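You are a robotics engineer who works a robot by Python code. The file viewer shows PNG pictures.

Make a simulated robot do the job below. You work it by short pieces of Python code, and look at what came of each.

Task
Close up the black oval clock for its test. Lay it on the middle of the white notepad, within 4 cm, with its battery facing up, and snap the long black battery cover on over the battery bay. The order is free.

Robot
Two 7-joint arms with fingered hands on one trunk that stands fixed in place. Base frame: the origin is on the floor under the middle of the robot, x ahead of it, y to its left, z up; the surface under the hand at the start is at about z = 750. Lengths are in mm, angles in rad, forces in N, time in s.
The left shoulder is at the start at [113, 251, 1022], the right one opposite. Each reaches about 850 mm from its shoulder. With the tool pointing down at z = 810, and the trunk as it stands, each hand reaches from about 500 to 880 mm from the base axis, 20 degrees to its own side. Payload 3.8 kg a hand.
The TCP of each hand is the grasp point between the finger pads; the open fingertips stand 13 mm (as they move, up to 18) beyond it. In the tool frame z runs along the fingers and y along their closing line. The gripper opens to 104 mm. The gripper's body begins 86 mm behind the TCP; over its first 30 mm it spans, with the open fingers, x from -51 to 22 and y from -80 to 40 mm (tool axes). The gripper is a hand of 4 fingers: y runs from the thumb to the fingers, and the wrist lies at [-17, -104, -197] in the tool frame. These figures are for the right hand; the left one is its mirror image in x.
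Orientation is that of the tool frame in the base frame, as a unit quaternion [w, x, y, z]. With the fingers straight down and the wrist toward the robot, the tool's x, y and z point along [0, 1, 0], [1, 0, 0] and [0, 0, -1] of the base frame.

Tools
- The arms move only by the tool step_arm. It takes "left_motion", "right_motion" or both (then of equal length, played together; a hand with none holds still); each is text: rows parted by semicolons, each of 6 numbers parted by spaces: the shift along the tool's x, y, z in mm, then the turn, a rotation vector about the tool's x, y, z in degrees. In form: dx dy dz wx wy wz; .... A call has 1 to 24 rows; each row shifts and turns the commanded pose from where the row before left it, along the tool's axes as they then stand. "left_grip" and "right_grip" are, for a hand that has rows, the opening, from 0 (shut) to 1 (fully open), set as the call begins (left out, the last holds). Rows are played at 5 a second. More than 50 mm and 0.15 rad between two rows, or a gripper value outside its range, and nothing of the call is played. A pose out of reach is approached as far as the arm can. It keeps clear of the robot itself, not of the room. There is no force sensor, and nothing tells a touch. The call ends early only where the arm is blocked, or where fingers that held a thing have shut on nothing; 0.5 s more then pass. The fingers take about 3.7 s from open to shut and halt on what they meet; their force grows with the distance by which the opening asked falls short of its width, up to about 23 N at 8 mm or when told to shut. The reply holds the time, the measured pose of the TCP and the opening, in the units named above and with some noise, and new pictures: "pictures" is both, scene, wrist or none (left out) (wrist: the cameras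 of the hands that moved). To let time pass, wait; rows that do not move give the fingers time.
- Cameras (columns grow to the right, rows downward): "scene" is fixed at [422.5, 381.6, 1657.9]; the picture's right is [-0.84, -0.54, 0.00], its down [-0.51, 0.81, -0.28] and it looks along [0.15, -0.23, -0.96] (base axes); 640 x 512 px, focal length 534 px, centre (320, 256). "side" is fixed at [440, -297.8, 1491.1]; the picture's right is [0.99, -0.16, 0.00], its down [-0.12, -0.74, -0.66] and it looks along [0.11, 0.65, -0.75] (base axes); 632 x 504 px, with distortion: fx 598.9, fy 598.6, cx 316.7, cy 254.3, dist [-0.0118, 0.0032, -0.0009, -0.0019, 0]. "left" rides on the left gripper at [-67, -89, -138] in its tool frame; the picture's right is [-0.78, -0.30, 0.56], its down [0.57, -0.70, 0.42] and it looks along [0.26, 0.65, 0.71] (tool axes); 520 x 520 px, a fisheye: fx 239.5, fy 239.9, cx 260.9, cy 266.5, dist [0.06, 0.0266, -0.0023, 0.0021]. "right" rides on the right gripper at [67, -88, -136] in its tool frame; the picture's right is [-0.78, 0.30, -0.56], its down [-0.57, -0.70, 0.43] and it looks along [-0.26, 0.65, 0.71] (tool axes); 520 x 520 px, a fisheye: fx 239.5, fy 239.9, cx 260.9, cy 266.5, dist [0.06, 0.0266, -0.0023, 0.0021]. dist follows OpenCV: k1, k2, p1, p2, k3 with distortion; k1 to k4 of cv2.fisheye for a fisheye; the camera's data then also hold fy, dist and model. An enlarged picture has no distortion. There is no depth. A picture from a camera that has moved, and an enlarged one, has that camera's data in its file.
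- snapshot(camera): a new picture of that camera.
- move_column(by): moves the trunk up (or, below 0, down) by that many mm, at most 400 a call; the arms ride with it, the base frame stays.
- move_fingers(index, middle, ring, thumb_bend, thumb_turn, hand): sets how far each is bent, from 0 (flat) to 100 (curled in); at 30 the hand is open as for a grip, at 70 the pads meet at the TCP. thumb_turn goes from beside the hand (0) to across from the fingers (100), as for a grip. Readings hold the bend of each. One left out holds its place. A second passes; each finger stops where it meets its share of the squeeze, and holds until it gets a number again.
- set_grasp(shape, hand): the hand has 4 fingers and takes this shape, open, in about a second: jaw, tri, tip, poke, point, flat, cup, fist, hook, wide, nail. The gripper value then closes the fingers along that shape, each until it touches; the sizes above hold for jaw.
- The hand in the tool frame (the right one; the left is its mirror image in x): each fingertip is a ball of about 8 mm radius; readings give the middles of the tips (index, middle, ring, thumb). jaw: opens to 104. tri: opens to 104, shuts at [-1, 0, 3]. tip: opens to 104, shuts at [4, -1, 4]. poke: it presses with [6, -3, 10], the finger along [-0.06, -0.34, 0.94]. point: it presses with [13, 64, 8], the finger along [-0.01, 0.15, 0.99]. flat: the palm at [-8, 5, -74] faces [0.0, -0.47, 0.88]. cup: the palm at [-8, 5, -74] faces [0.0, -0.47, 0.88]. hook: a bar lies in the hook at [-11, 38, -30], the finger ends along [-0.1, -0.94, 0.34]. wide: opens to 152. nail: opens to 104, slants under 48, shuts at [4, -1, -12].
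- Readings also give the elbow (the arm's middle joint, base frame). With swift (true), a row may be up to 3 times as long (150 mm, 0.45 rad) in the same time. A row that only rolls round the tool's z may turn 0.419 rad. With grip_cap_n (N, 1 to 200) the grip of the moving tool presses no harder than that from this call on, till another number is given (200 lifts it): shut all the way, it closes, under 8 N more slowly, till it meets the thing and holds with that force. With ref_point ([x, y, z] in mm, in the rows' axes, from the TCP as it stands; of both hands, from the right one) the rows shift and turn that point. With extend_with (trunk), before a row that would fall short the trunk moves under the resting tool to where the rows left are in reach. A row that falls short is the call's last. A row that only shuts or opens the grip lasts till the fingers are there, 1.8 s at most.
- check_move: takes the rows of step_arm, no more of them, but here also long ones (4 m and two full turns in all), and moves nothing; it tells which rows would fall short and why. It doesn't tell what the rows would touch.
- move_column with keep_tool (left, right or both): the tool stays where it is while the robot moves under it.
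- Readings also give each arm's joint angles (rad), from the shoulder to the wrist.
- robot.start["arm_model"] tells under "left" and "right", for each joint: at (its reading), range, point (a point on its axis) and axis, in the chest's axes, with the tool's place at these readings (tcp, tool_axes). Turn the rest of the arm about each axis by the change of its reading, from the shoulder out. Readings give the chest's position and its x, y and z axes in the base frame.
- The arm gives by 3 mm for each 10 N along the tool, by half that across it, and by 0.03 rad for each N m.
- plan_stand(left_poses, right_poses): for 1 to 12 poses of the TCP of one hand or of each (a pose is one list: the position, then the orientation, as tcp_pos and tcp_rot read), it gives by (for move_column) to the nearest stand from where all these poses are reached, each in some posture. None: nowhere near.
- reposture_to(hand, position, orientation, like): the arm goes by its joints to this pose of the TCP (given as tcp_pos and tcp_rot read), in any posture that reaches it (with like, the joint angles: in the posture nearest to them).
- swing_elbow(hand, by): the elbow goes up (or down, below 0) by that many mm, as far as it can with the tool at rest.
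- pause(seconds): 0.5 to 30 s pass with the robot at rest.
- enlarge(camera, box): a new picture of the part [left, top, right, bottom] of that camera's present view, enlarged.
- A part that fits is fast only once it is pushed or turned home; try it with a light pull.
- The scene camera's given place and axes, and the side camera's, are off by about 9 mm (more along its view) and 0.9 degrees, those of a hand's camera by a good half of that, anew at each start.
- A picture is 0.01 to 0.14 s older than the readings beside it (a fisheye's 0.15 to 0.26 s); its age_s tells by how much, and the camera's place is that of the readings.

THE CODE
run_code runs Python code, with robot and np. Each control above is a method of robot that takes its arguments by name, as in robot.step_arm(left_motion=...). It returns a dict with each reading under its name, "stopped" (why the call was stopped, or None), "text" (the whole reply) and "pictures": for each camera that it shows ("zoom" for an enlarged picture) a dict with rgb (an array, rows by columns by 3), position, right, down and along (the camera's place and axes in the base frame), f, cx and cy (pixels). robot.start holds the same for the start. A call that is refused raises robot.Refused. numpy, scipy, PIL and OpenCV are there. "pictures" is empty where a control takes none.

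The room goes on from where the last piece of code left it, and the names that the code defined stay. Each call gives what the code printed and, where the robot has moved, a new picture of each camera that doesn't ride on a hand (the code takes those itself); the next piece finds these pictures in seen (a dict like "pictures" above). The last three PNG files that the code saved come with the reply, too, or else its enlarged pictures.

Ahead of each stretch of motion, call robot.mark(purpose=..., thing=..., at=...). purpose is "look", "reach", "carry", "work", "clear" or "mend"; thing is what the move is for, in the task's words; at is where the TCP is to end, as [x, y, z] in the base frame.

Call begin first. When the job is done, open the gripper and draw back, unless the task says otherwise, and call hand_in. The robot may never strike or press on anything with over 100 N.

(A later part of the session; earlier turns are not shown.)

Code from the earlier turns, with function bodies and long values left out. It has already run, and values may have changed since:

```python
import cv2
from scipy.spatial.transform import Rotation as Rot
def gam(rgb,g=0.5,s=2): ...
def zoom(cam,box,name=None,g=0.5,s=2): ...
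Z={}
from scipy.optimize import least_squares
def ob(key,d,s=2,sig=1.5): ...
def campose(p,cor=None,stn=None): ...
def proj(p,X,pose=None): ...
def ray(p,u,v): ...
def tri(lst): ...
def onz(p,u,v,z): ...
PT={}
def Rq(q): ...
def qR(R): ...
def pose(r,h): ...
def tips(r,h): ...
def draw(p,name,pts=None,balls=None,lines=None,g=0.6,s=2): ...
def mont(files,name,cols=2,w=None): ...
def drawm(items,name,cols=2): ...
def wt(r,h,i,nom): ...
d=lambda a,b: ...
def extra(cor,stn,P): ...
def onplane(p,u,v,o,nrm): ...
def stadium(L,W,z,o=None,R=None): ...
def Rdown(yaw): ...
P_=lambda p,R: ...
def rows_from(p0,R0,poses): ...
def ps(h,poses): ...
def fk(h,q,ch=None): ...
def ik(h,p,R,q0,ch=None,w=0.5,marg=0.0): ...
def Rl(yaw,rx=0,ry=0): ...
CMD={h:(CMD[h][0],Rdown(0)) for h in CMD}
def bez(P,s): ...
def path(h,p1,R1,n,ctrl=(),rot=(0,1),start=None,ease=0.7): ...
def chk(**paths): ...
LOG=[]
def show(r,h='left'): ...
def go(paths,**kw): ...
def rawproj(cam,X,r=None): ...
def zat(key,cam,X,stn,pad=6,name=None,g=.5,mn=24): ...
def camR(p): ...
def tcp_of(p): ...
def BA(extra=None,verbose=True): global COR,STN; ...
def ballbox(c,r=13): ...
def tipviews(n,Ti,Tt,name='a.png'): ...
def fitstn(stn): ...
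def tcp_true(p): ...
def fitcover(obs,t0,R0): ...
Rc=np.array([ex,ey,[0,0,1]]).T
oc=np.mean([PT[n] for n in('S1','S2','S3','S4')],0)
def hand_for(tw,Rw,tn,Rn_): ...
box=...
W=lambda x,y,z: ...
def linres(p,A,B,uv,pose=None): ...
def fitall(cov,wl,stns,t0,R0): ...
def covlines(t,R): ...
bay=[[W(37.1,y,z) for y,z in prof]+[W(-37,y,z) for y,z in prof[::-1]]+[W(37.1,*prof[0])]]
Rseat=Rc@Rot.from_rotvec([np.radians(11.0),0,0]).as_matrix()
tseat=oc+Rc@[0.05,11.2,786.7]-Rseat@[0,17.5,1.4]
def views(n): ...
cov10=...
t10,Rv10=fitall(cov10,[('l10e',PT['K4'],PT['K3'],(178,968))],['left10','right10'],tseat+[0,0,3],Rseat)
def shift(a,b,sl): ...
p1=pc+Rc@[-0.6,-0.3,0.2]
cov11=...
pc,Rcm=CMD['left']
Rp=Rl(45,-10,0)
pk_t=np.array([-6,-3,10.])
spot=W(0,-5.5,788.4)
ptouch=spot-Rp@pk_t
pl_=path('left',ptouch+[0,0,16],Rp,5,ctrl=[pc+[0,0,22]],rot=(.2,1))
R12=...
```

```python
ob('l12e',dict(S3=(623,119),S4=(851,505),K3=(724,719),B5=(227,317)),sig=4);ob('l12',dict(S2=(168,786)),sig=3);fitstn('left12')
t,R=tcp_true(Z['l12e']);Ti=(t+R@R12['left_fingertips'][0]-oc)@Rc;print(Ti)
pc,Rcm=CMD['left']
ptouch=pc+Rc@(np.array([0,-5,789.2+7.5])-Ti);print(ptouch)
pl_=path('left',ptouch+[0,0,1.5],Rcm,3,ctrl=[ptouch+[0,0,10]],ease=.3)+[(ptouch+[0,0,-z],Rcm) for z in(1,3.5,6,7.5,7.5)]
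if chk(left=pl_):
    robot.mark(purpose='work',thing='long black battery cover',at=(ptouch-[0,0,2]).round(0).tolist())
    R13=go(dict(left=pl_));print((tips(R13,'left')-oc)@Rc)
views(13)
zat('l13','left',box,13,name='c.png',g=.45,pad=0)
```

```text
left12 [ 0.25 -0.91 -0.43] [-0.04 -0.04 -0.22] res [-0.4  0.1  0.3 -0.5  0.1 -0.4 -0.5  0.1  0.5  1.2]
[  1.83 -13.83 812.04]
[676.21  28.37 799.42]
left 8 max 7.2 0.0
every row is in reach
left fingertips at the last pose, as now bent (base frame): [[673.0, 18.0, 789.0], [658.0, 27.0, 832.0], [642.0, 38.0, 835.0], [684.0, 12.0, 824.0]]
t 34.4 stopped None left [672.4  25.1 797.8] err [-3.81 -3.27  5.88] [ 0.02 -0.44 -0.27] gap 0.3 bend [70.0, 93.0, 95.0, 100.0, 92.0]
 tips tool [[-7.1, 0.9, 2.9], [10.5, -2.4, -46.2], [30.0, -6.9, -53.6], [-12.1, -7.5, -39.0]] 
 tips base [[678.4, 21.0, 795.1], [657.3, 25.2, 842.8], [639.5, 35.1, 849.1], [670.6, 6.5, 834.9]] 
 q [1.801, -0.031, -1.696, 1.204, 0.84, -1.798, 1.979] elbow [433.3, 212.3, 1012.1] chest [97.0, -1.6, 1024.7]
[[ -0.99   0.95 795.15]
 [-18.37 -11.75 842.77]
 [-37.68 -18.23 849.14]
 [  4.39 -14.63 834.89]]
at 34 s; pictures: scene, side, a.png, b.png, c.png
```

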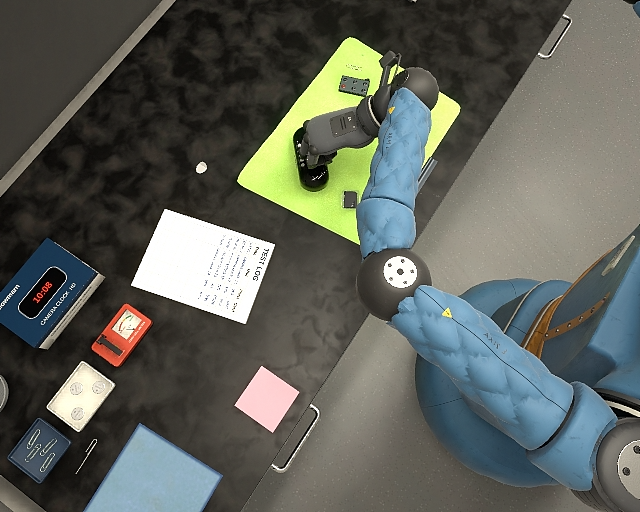

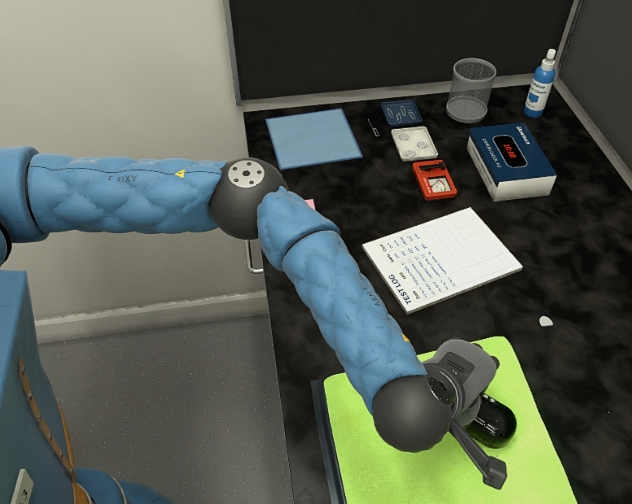

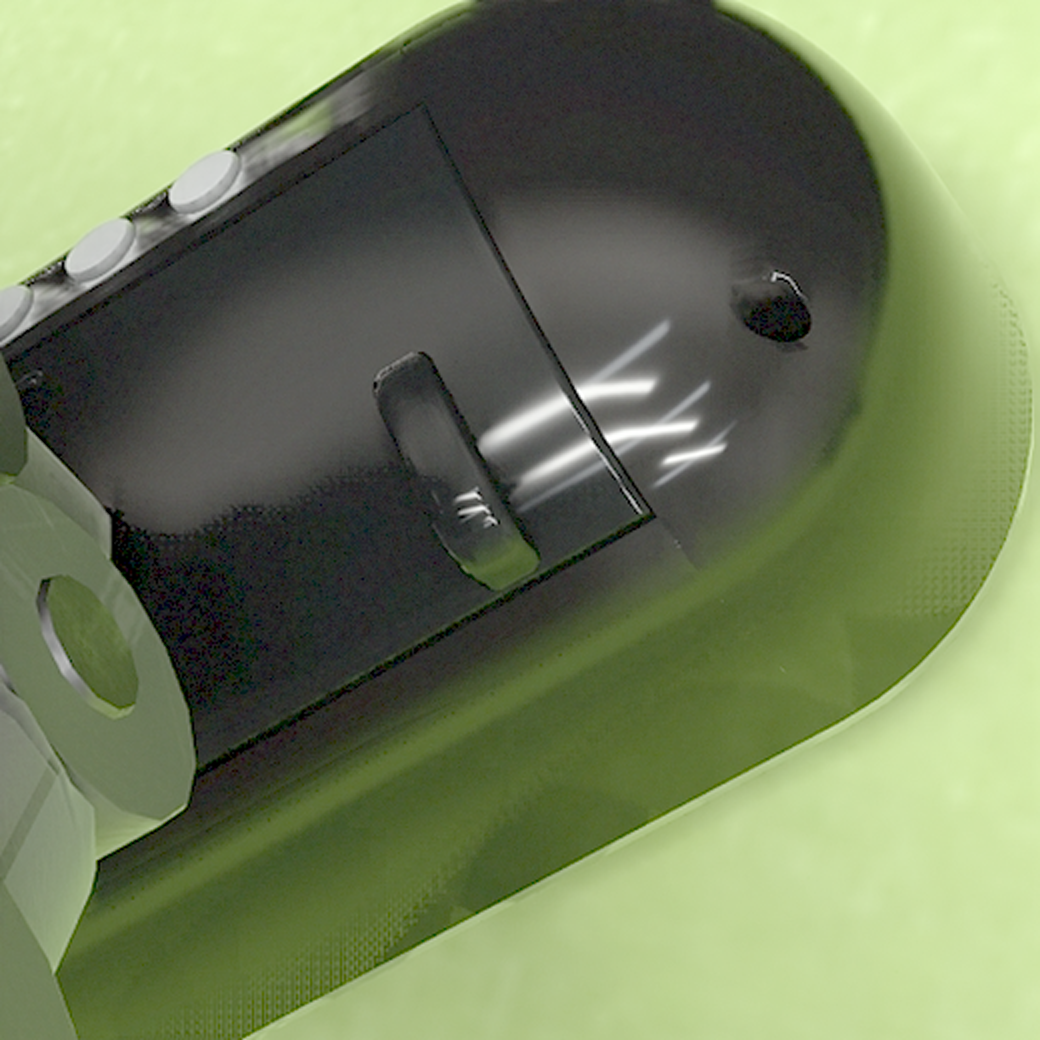

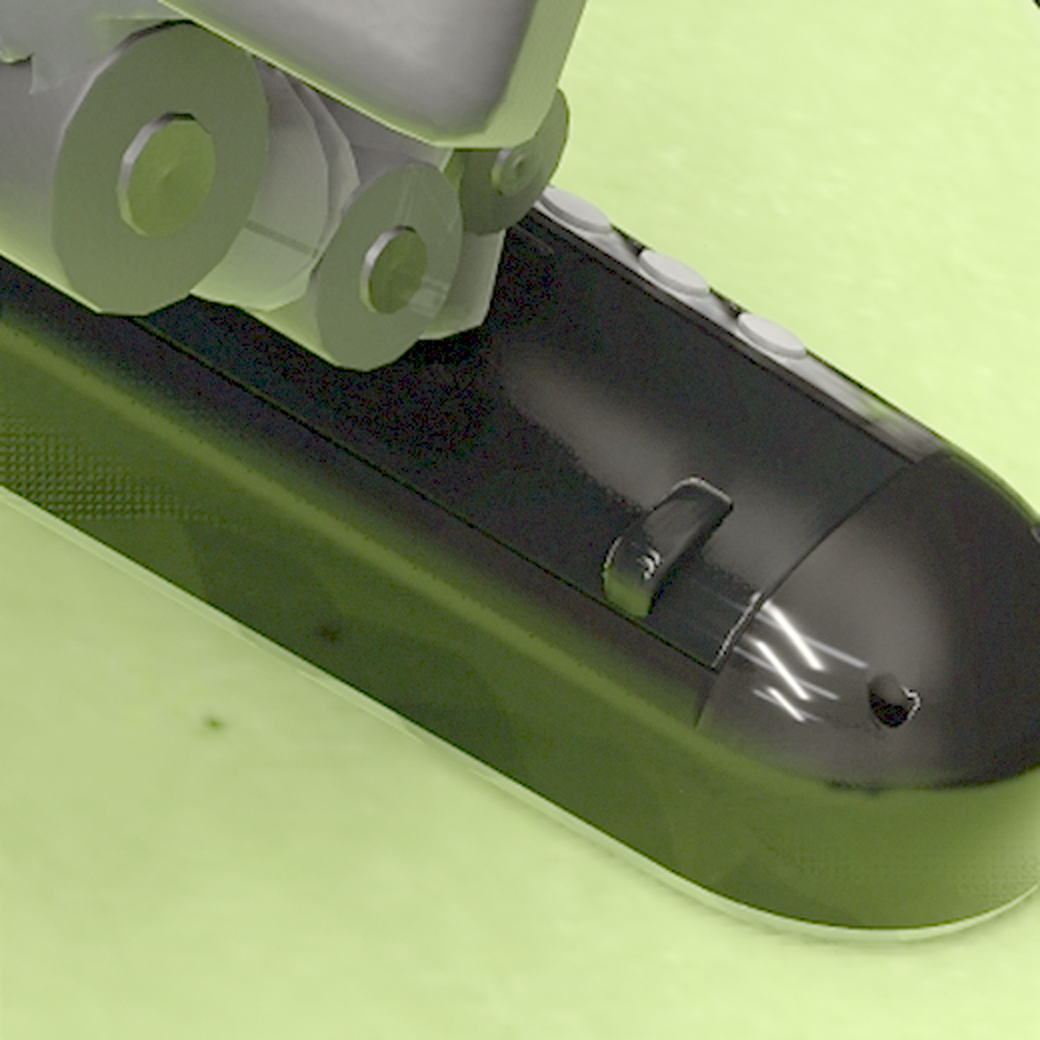

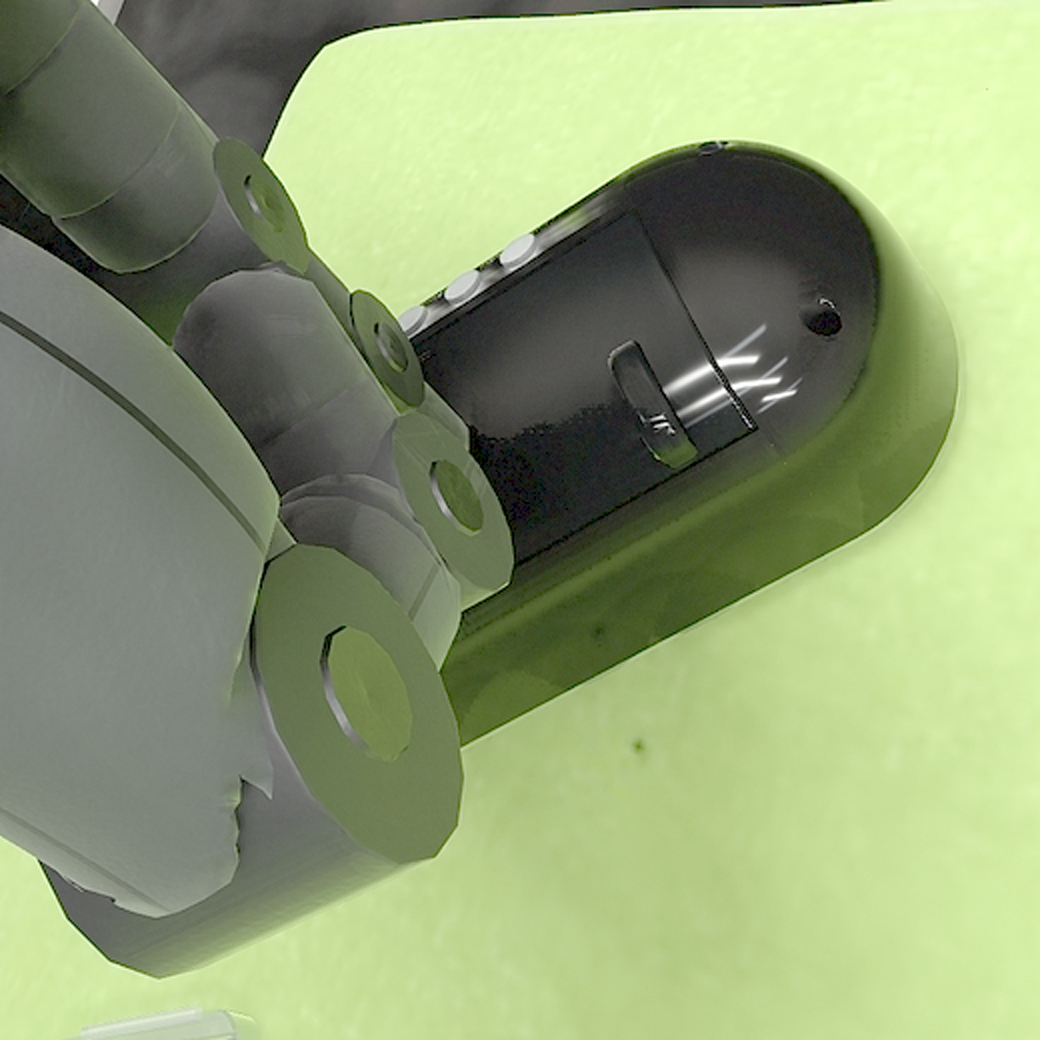

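```python
CK={n:(PT[n]-oc)@Rc for n in PT if n[0] in 'BSK'}
def fitclock(obs,o0,R0,dz=False):
    def mk(x): return o0+[x[0],x[1],x[3] if dz else 0],Rot.from_rotvec([0,0,x[2]]).as_matrix()@R0
    def res(x):
        o,R=mk(x);return np.r_[np.concatenate([(2*proj(Z[k],o+R@CK[n])[0]-uv)/4 for k,dd in obs.items() for n,uv in dd.items()]),x[3]*1e-3]
    s=least_squares(res,np.zeros(4),x_scale=[1,1,.02,1]);o,R=mk(s.x);print('clock',o,np.degrees(np.arctan2(R[1,0],R[0,0])),s.fun.round(1));return o,R
o2,R2c=fitclock(dict(l13=dict(S3=(711,148),S4=(823,317),B5=(517,250),B4=(463,287)),r13e=dict(S4=(890,701),B5=(772,335),B4=(675,273))),oc,Rc)
yawc=np.degrees(np.arctan2(R2c[1,1],R2c[0,1]))
pc,Rcm=CMD['left']
bias=np.array([2.2,1.5,0])
pre=np.r_[o2[:2],816]+bias
pl_=path('left',pre,Rl(yawc),6,ctrl=[pc+[0,0,22]],rot=(.3,1))
if chk(left=pl_):
    robot.mark(purpose='reach',thing='black oval clock',at=[round(o2[0]),round(o2[1]),775])
    go(dict(left=pl_))
    R14=robot.set_grasp(shape='jaw',hand='left');show(R14)
oc0,Rc0=oc,Rc
oc,Rc=o2,R2c
box=list(stadium(126,55,756))+list(stadium(100,50,800))
endM=[W(x,y,z) for x in(5,52) for y in(-26,18) for z in(779,792)]
endT=[W(x,y,z) for x in(-55,-5) for y in(-28,25) for z in(779,795)]
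views(14)
zat('l14','left',box,14,name='a.png',g=.45,pad=0)
```

```text
clock [689.25  26.86   0.  ] -46.836641802191195 [ 0.5 -2.5  0.7 -0.9  0.1 -1.8 -0.4 -1.9 -1.6  1.9 -1.3 -0.1 -1.5 -0.3  0. ]
left 6 max 8.3 0.064
every row is in reach
left fingertips at the last pose, as now bent (base frame): [[694.0, 22.0, 811.0], [679.0, 33.0, 860.0], [663.0, 44.0, 868.0], [692.0, 13.0, 853.0]]
t 36.1 stopped None left [689.6  27.3 815. ] err [-1.85 -1.06 -1.  ] [ 0.05  0.11 -0.04] gap 0.3 bend [71.0, 93.0, 95.0, 100.0, 100.0]
 tips tool [[-6.7, -0.3, 2.9], [10.5, -2.4, -46.2], [30.0, -6.9, -53.6], [-7.7, -3.8, -40.0]] 
 tips base [[694.0, 22.2, 812.1], [680.8, 33.3, 861.2], [664.2, 44.4, 868.7], [692.2, 19.1, 855.0]] 
 q [1.833, 0.0, -1.611, 1.105, 0.97, -1.714, 1.82] elbow [436.6, 221.3, 1020.7] chest [98.6, -1.5, 1025.6]
t 37.0 stopped None left [689.6  27.8 815.3] err [-1.85 -0.56 -0.7 ] [ 0.05  0.11 -0.04] gap 96.2 bend [33.0, 33.0, 36.0, 32.0, 98.0]
 tips tool [[-12.1, 55.1, 4.0], [10.8, 55.7, 4.3], [34.0, 51.3, 2.4], [0.0, -58.2, 1.5]] 
 tips base [[738.1, 56.6, 811.2], [722.9, 73.8, 811.0], [703.8, 87.7, 812.9], [647.1, -12.0, 813.8]] 
 q [1.833, 0.002, -1.609, 1.107, 0.97, -1.714, 1.819] elbow [434.5, 220.6, 1024.2] chest [98.6, -1.5, 1025.6]
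at 37 s; pictures: scene, side, b.png, c.png, a.png
```

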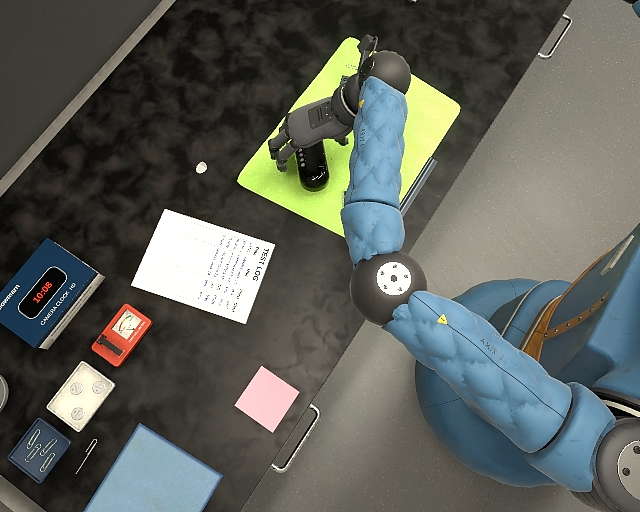

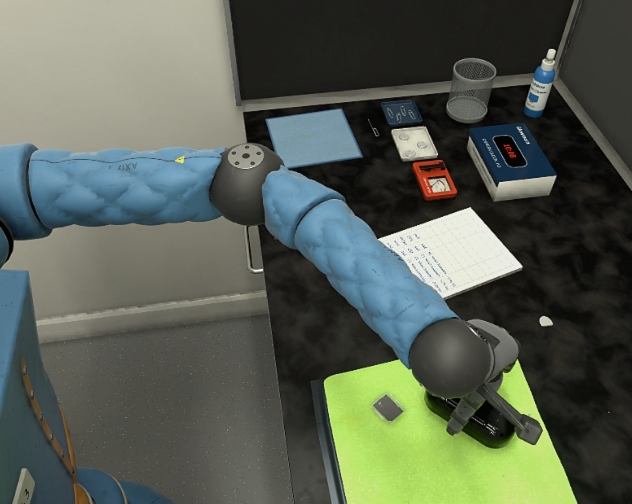

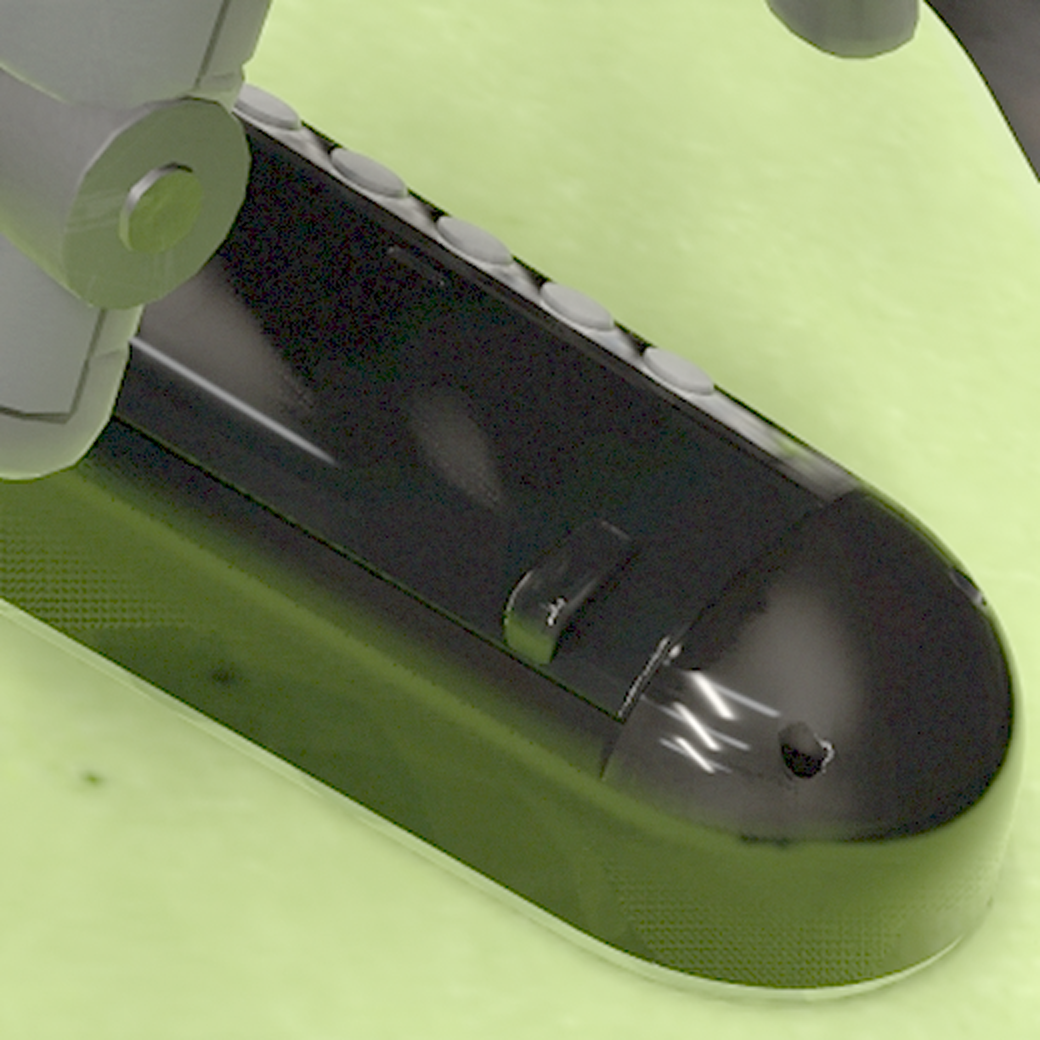

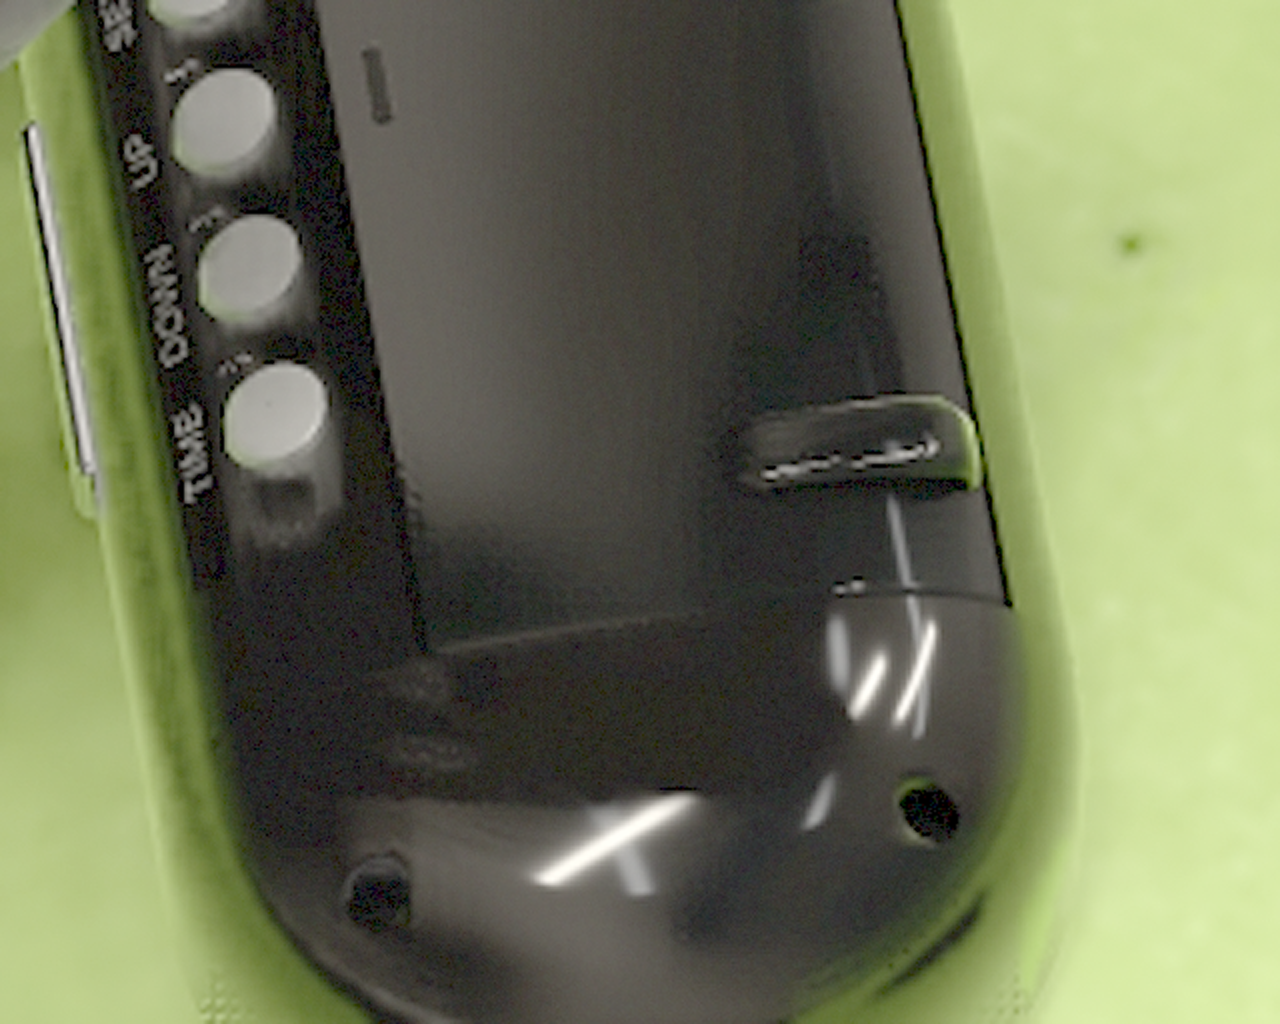

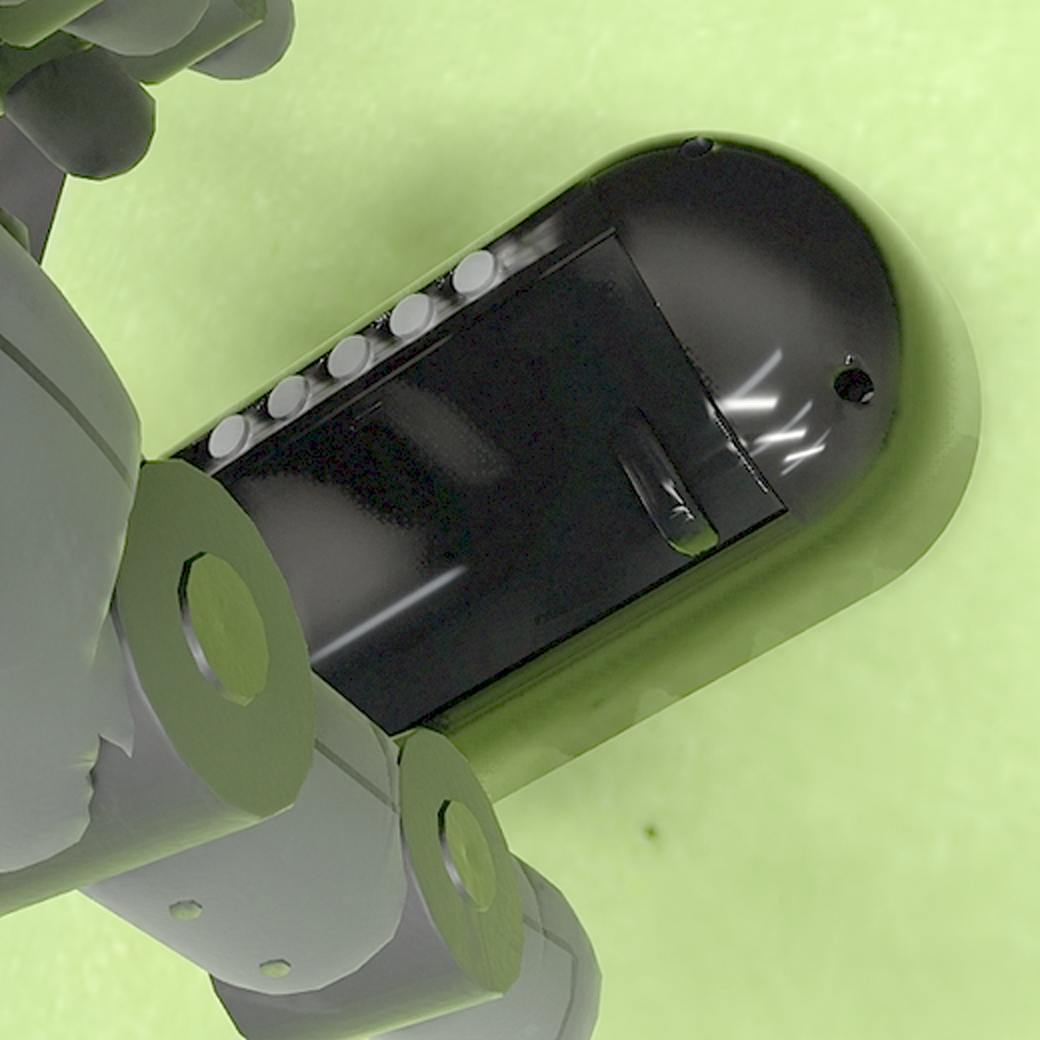

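```python
oc,Rc=fitclock(dict(sc14=dict(S1=(377,895),S2=(929,812),B1=(275,411),B2=(249,265),B3=(224,119)),r14e=dict(S4=(802,750),B5=(679,369),B4=(577,304),B3=(474,239),B2=(369,172))),oc,Rc)
yawc=np.degrees(np.arctan2(Rc[1,1],Rc[0,1]))
pc,Rcm=CMD['left']
Rg=Rl(yawc,-2.5,0)
pg=W(2,0,774.6)+bias
pl_=path('left',pg,Rg,6)
if chk(left=pl_):
    go(dict(left=pl_),left_grip=0.70)
    R15=LOG[-1];print((tips(R15,'left')-oc)@Rc)
    zat('sc15','scene',box,15,name='a.png',g=.5,pad=12)
    zat('l15','left',box,15,name='b.png',g=.45,pad=4)
    zat('r15','right',box,15,name='c.png',g=.45,pad=4)
```

```text
clock [689.73  27.8    0.  ] -46.20788693811384 [-0.6 -0.5  0.1 -2.1 -0.9 -0.3 -1.1 -0.7 -1.6 -0.7 -0.7  1.8 -1.7 -0.1 -1.7  0.  -2.  -0.  -2.2  0.   0. ]
left 6 max 10.9 0.012
every row is in reach
left fingertips at the last pose, as now bent (base frame): [[740.0, 57.0, 772.0], [724.0, 73.0, 771.0], [707.0, 89.0, 774.0], [648.0, -14.0, 768.0]]
t 38.7 stopped None left [689.8  26.2 773. ] err [-3.52 -1.66 -1.6 ] [-0.19  0.16 -0.2 ] gap 71.0 bend [42.0, 42.0, 41.0, 43.0, 99.0]
 tips tool [[-10.0, 44.1, 3.5], [11.3, 43.8, 4.1], [33.1, 44.5, 1.3], [-0.3, -44.9, 2.8]] 
 tips base [[728.7, 49.4, 771.2], [713.8, 64.7, 770.6], [699.2, 80.9, 773.4], [657.6, -4.9, 768.4]] 
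 q [1.761, -0.019, -1.653, 1.086, 0.895, -1.676, 1.869] elbow [433.6, 214.2, 998.7] chest [98.6, -1.5, 1025.6]
[[ 11.36  43.11 771.24]
 [ -9.94  42.91 770.62]
 [-31.74  43.57 773.44]
 [  1.35 -45.82 768.43]]
at 39 s; pictures: scene, side, a.png, b.png, c.png
```

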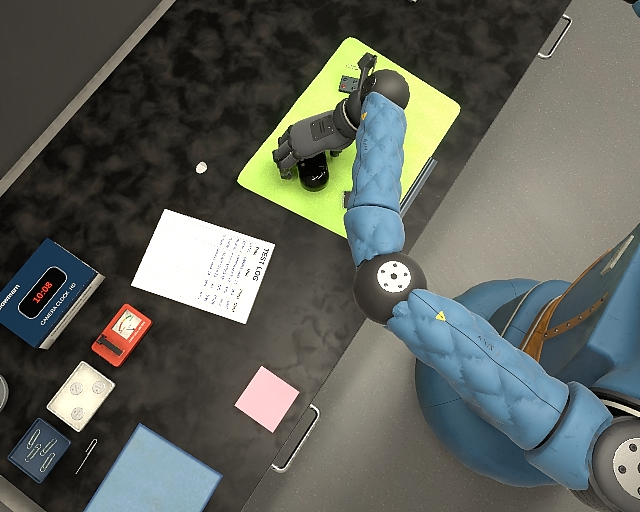

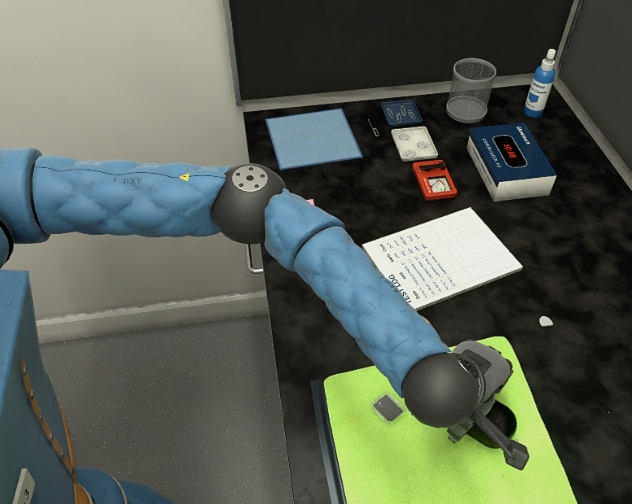

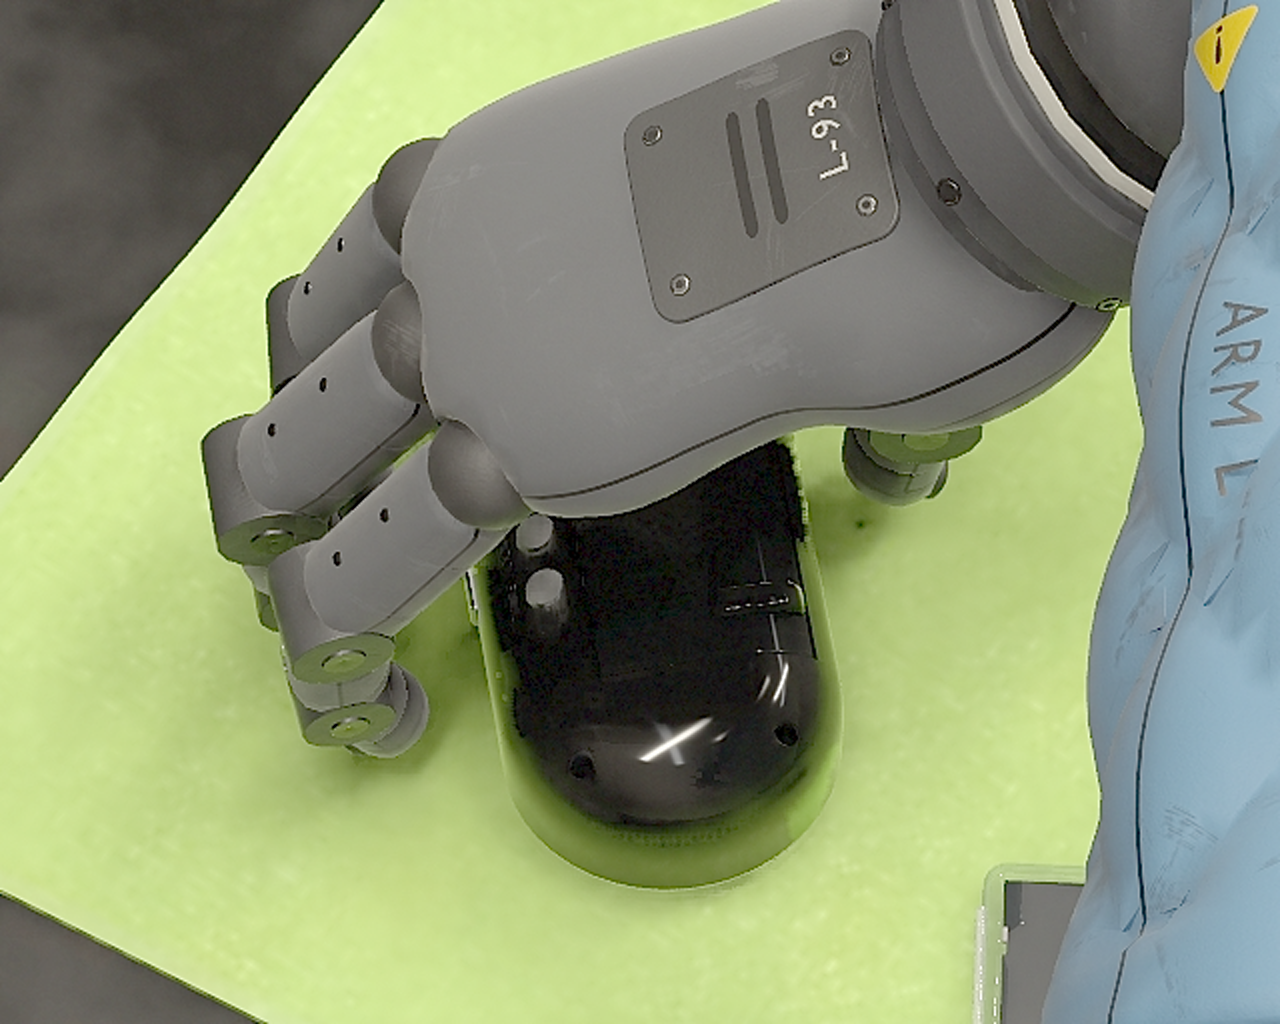

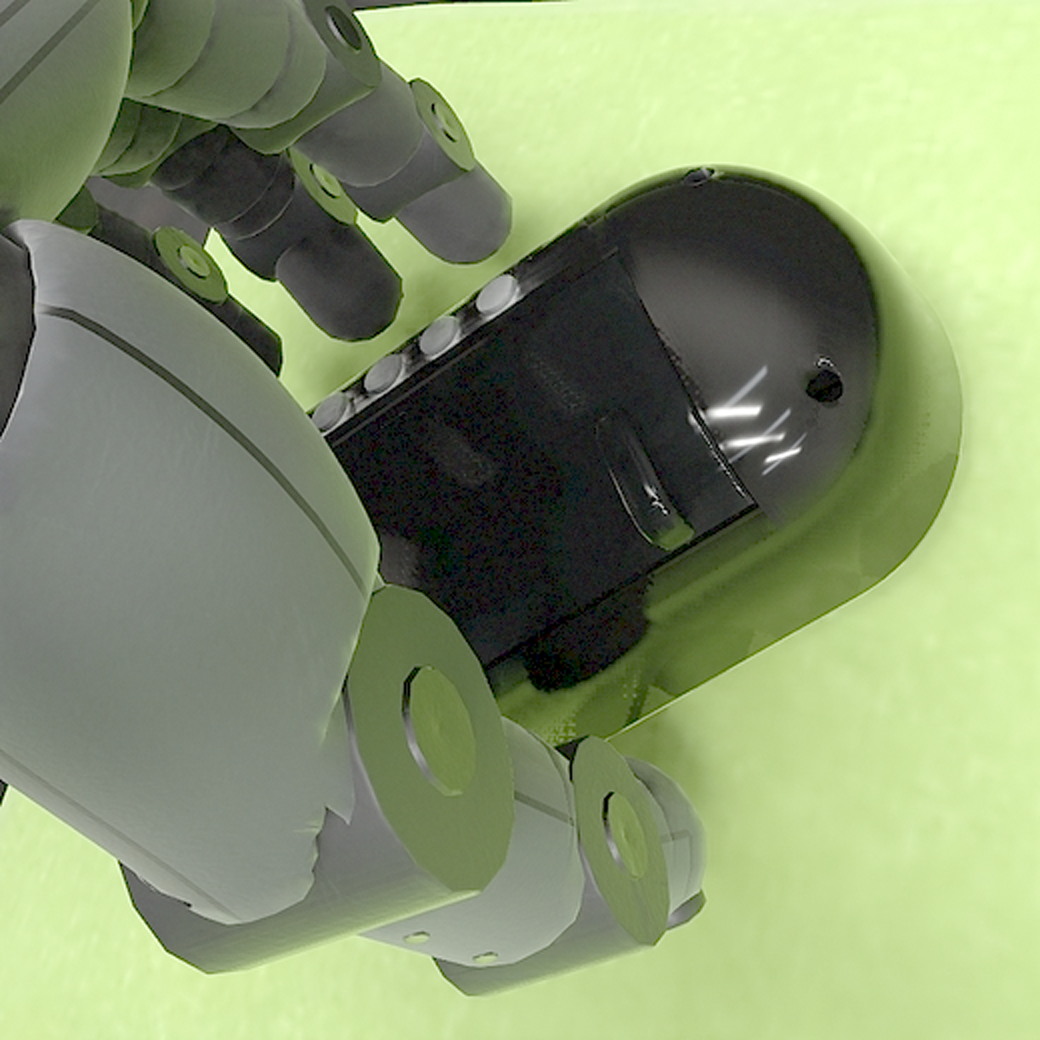

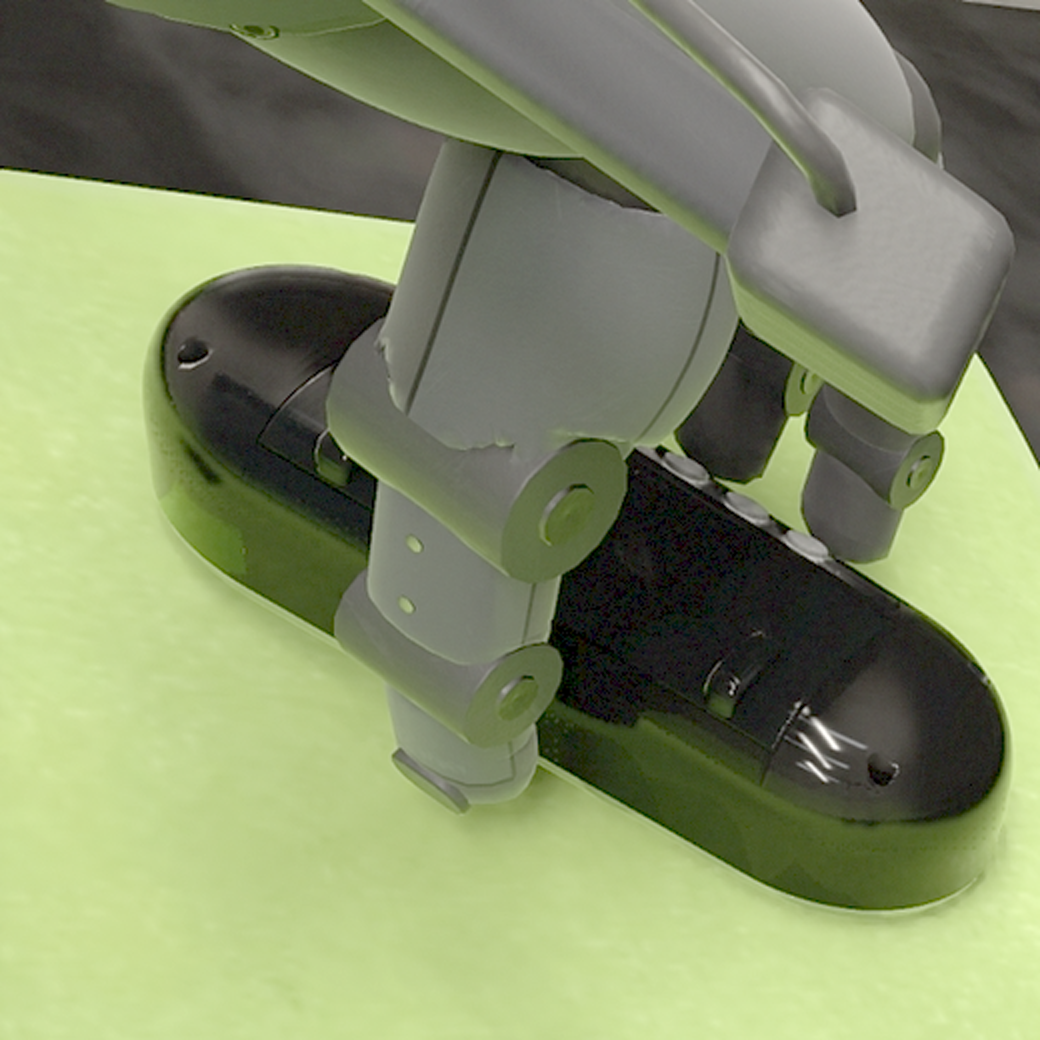

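```python
spot=tri([(Z['sc14'],1131/2,243/2),(Z['r14e'],90/2,777/2)]);print('cloth top',spot)
R16=go(dict(left=[(pg,Rg)]),left_grip=0.0,grip_cap_n=14);print((tips(R16,'left')-oc)@Rc)
zat('sc16','scene',box,16,name='a.png',g=.5,pad=12)
zat('l16','left',box,16,name='b.png',g=.45,pad=4)
zat('r16','right',box,16,name='c.png',g=.45,pad=4)
```

```text
cloth top [661.53   2.61 752.95]
t 40.3 stopped None left [689.9  25.8 773.2] err [-3.42 -2.06 -1.4 ] [-0.29  0.2  -0.21] gap 50.0 bend [51.0, 51.0, 51.0, 51.0, 100.0]
 tips tool [[-10.3, 32.4, 3.7], [11.2, 33.1, 4.0], [32.0, 32.0, -0.2], [-0.6, -32.7, 2.8]] 
 tips base [[720.6, 40.8, 770.7], [706.2, 56.8, 770.4], [691.0, 71.0, 774.6], [666.7, 2.9, 769.2]] 
 q [1.761, -0.021, -1.653, 1.082, 0.895, -1.674, 1.868] elbow [435.7, 211.7, 1002.0] chest [98.4, -1.5, 1025.6]
[[ 11.98  31.21 770.73]
 [ -9.51  32.   770.43]
 [-30.32  30.82 774.56]
 [  2.05 -33.84 769.18]]
at 40 s; pictures: scene, side, a.png, b.png, c.png
```

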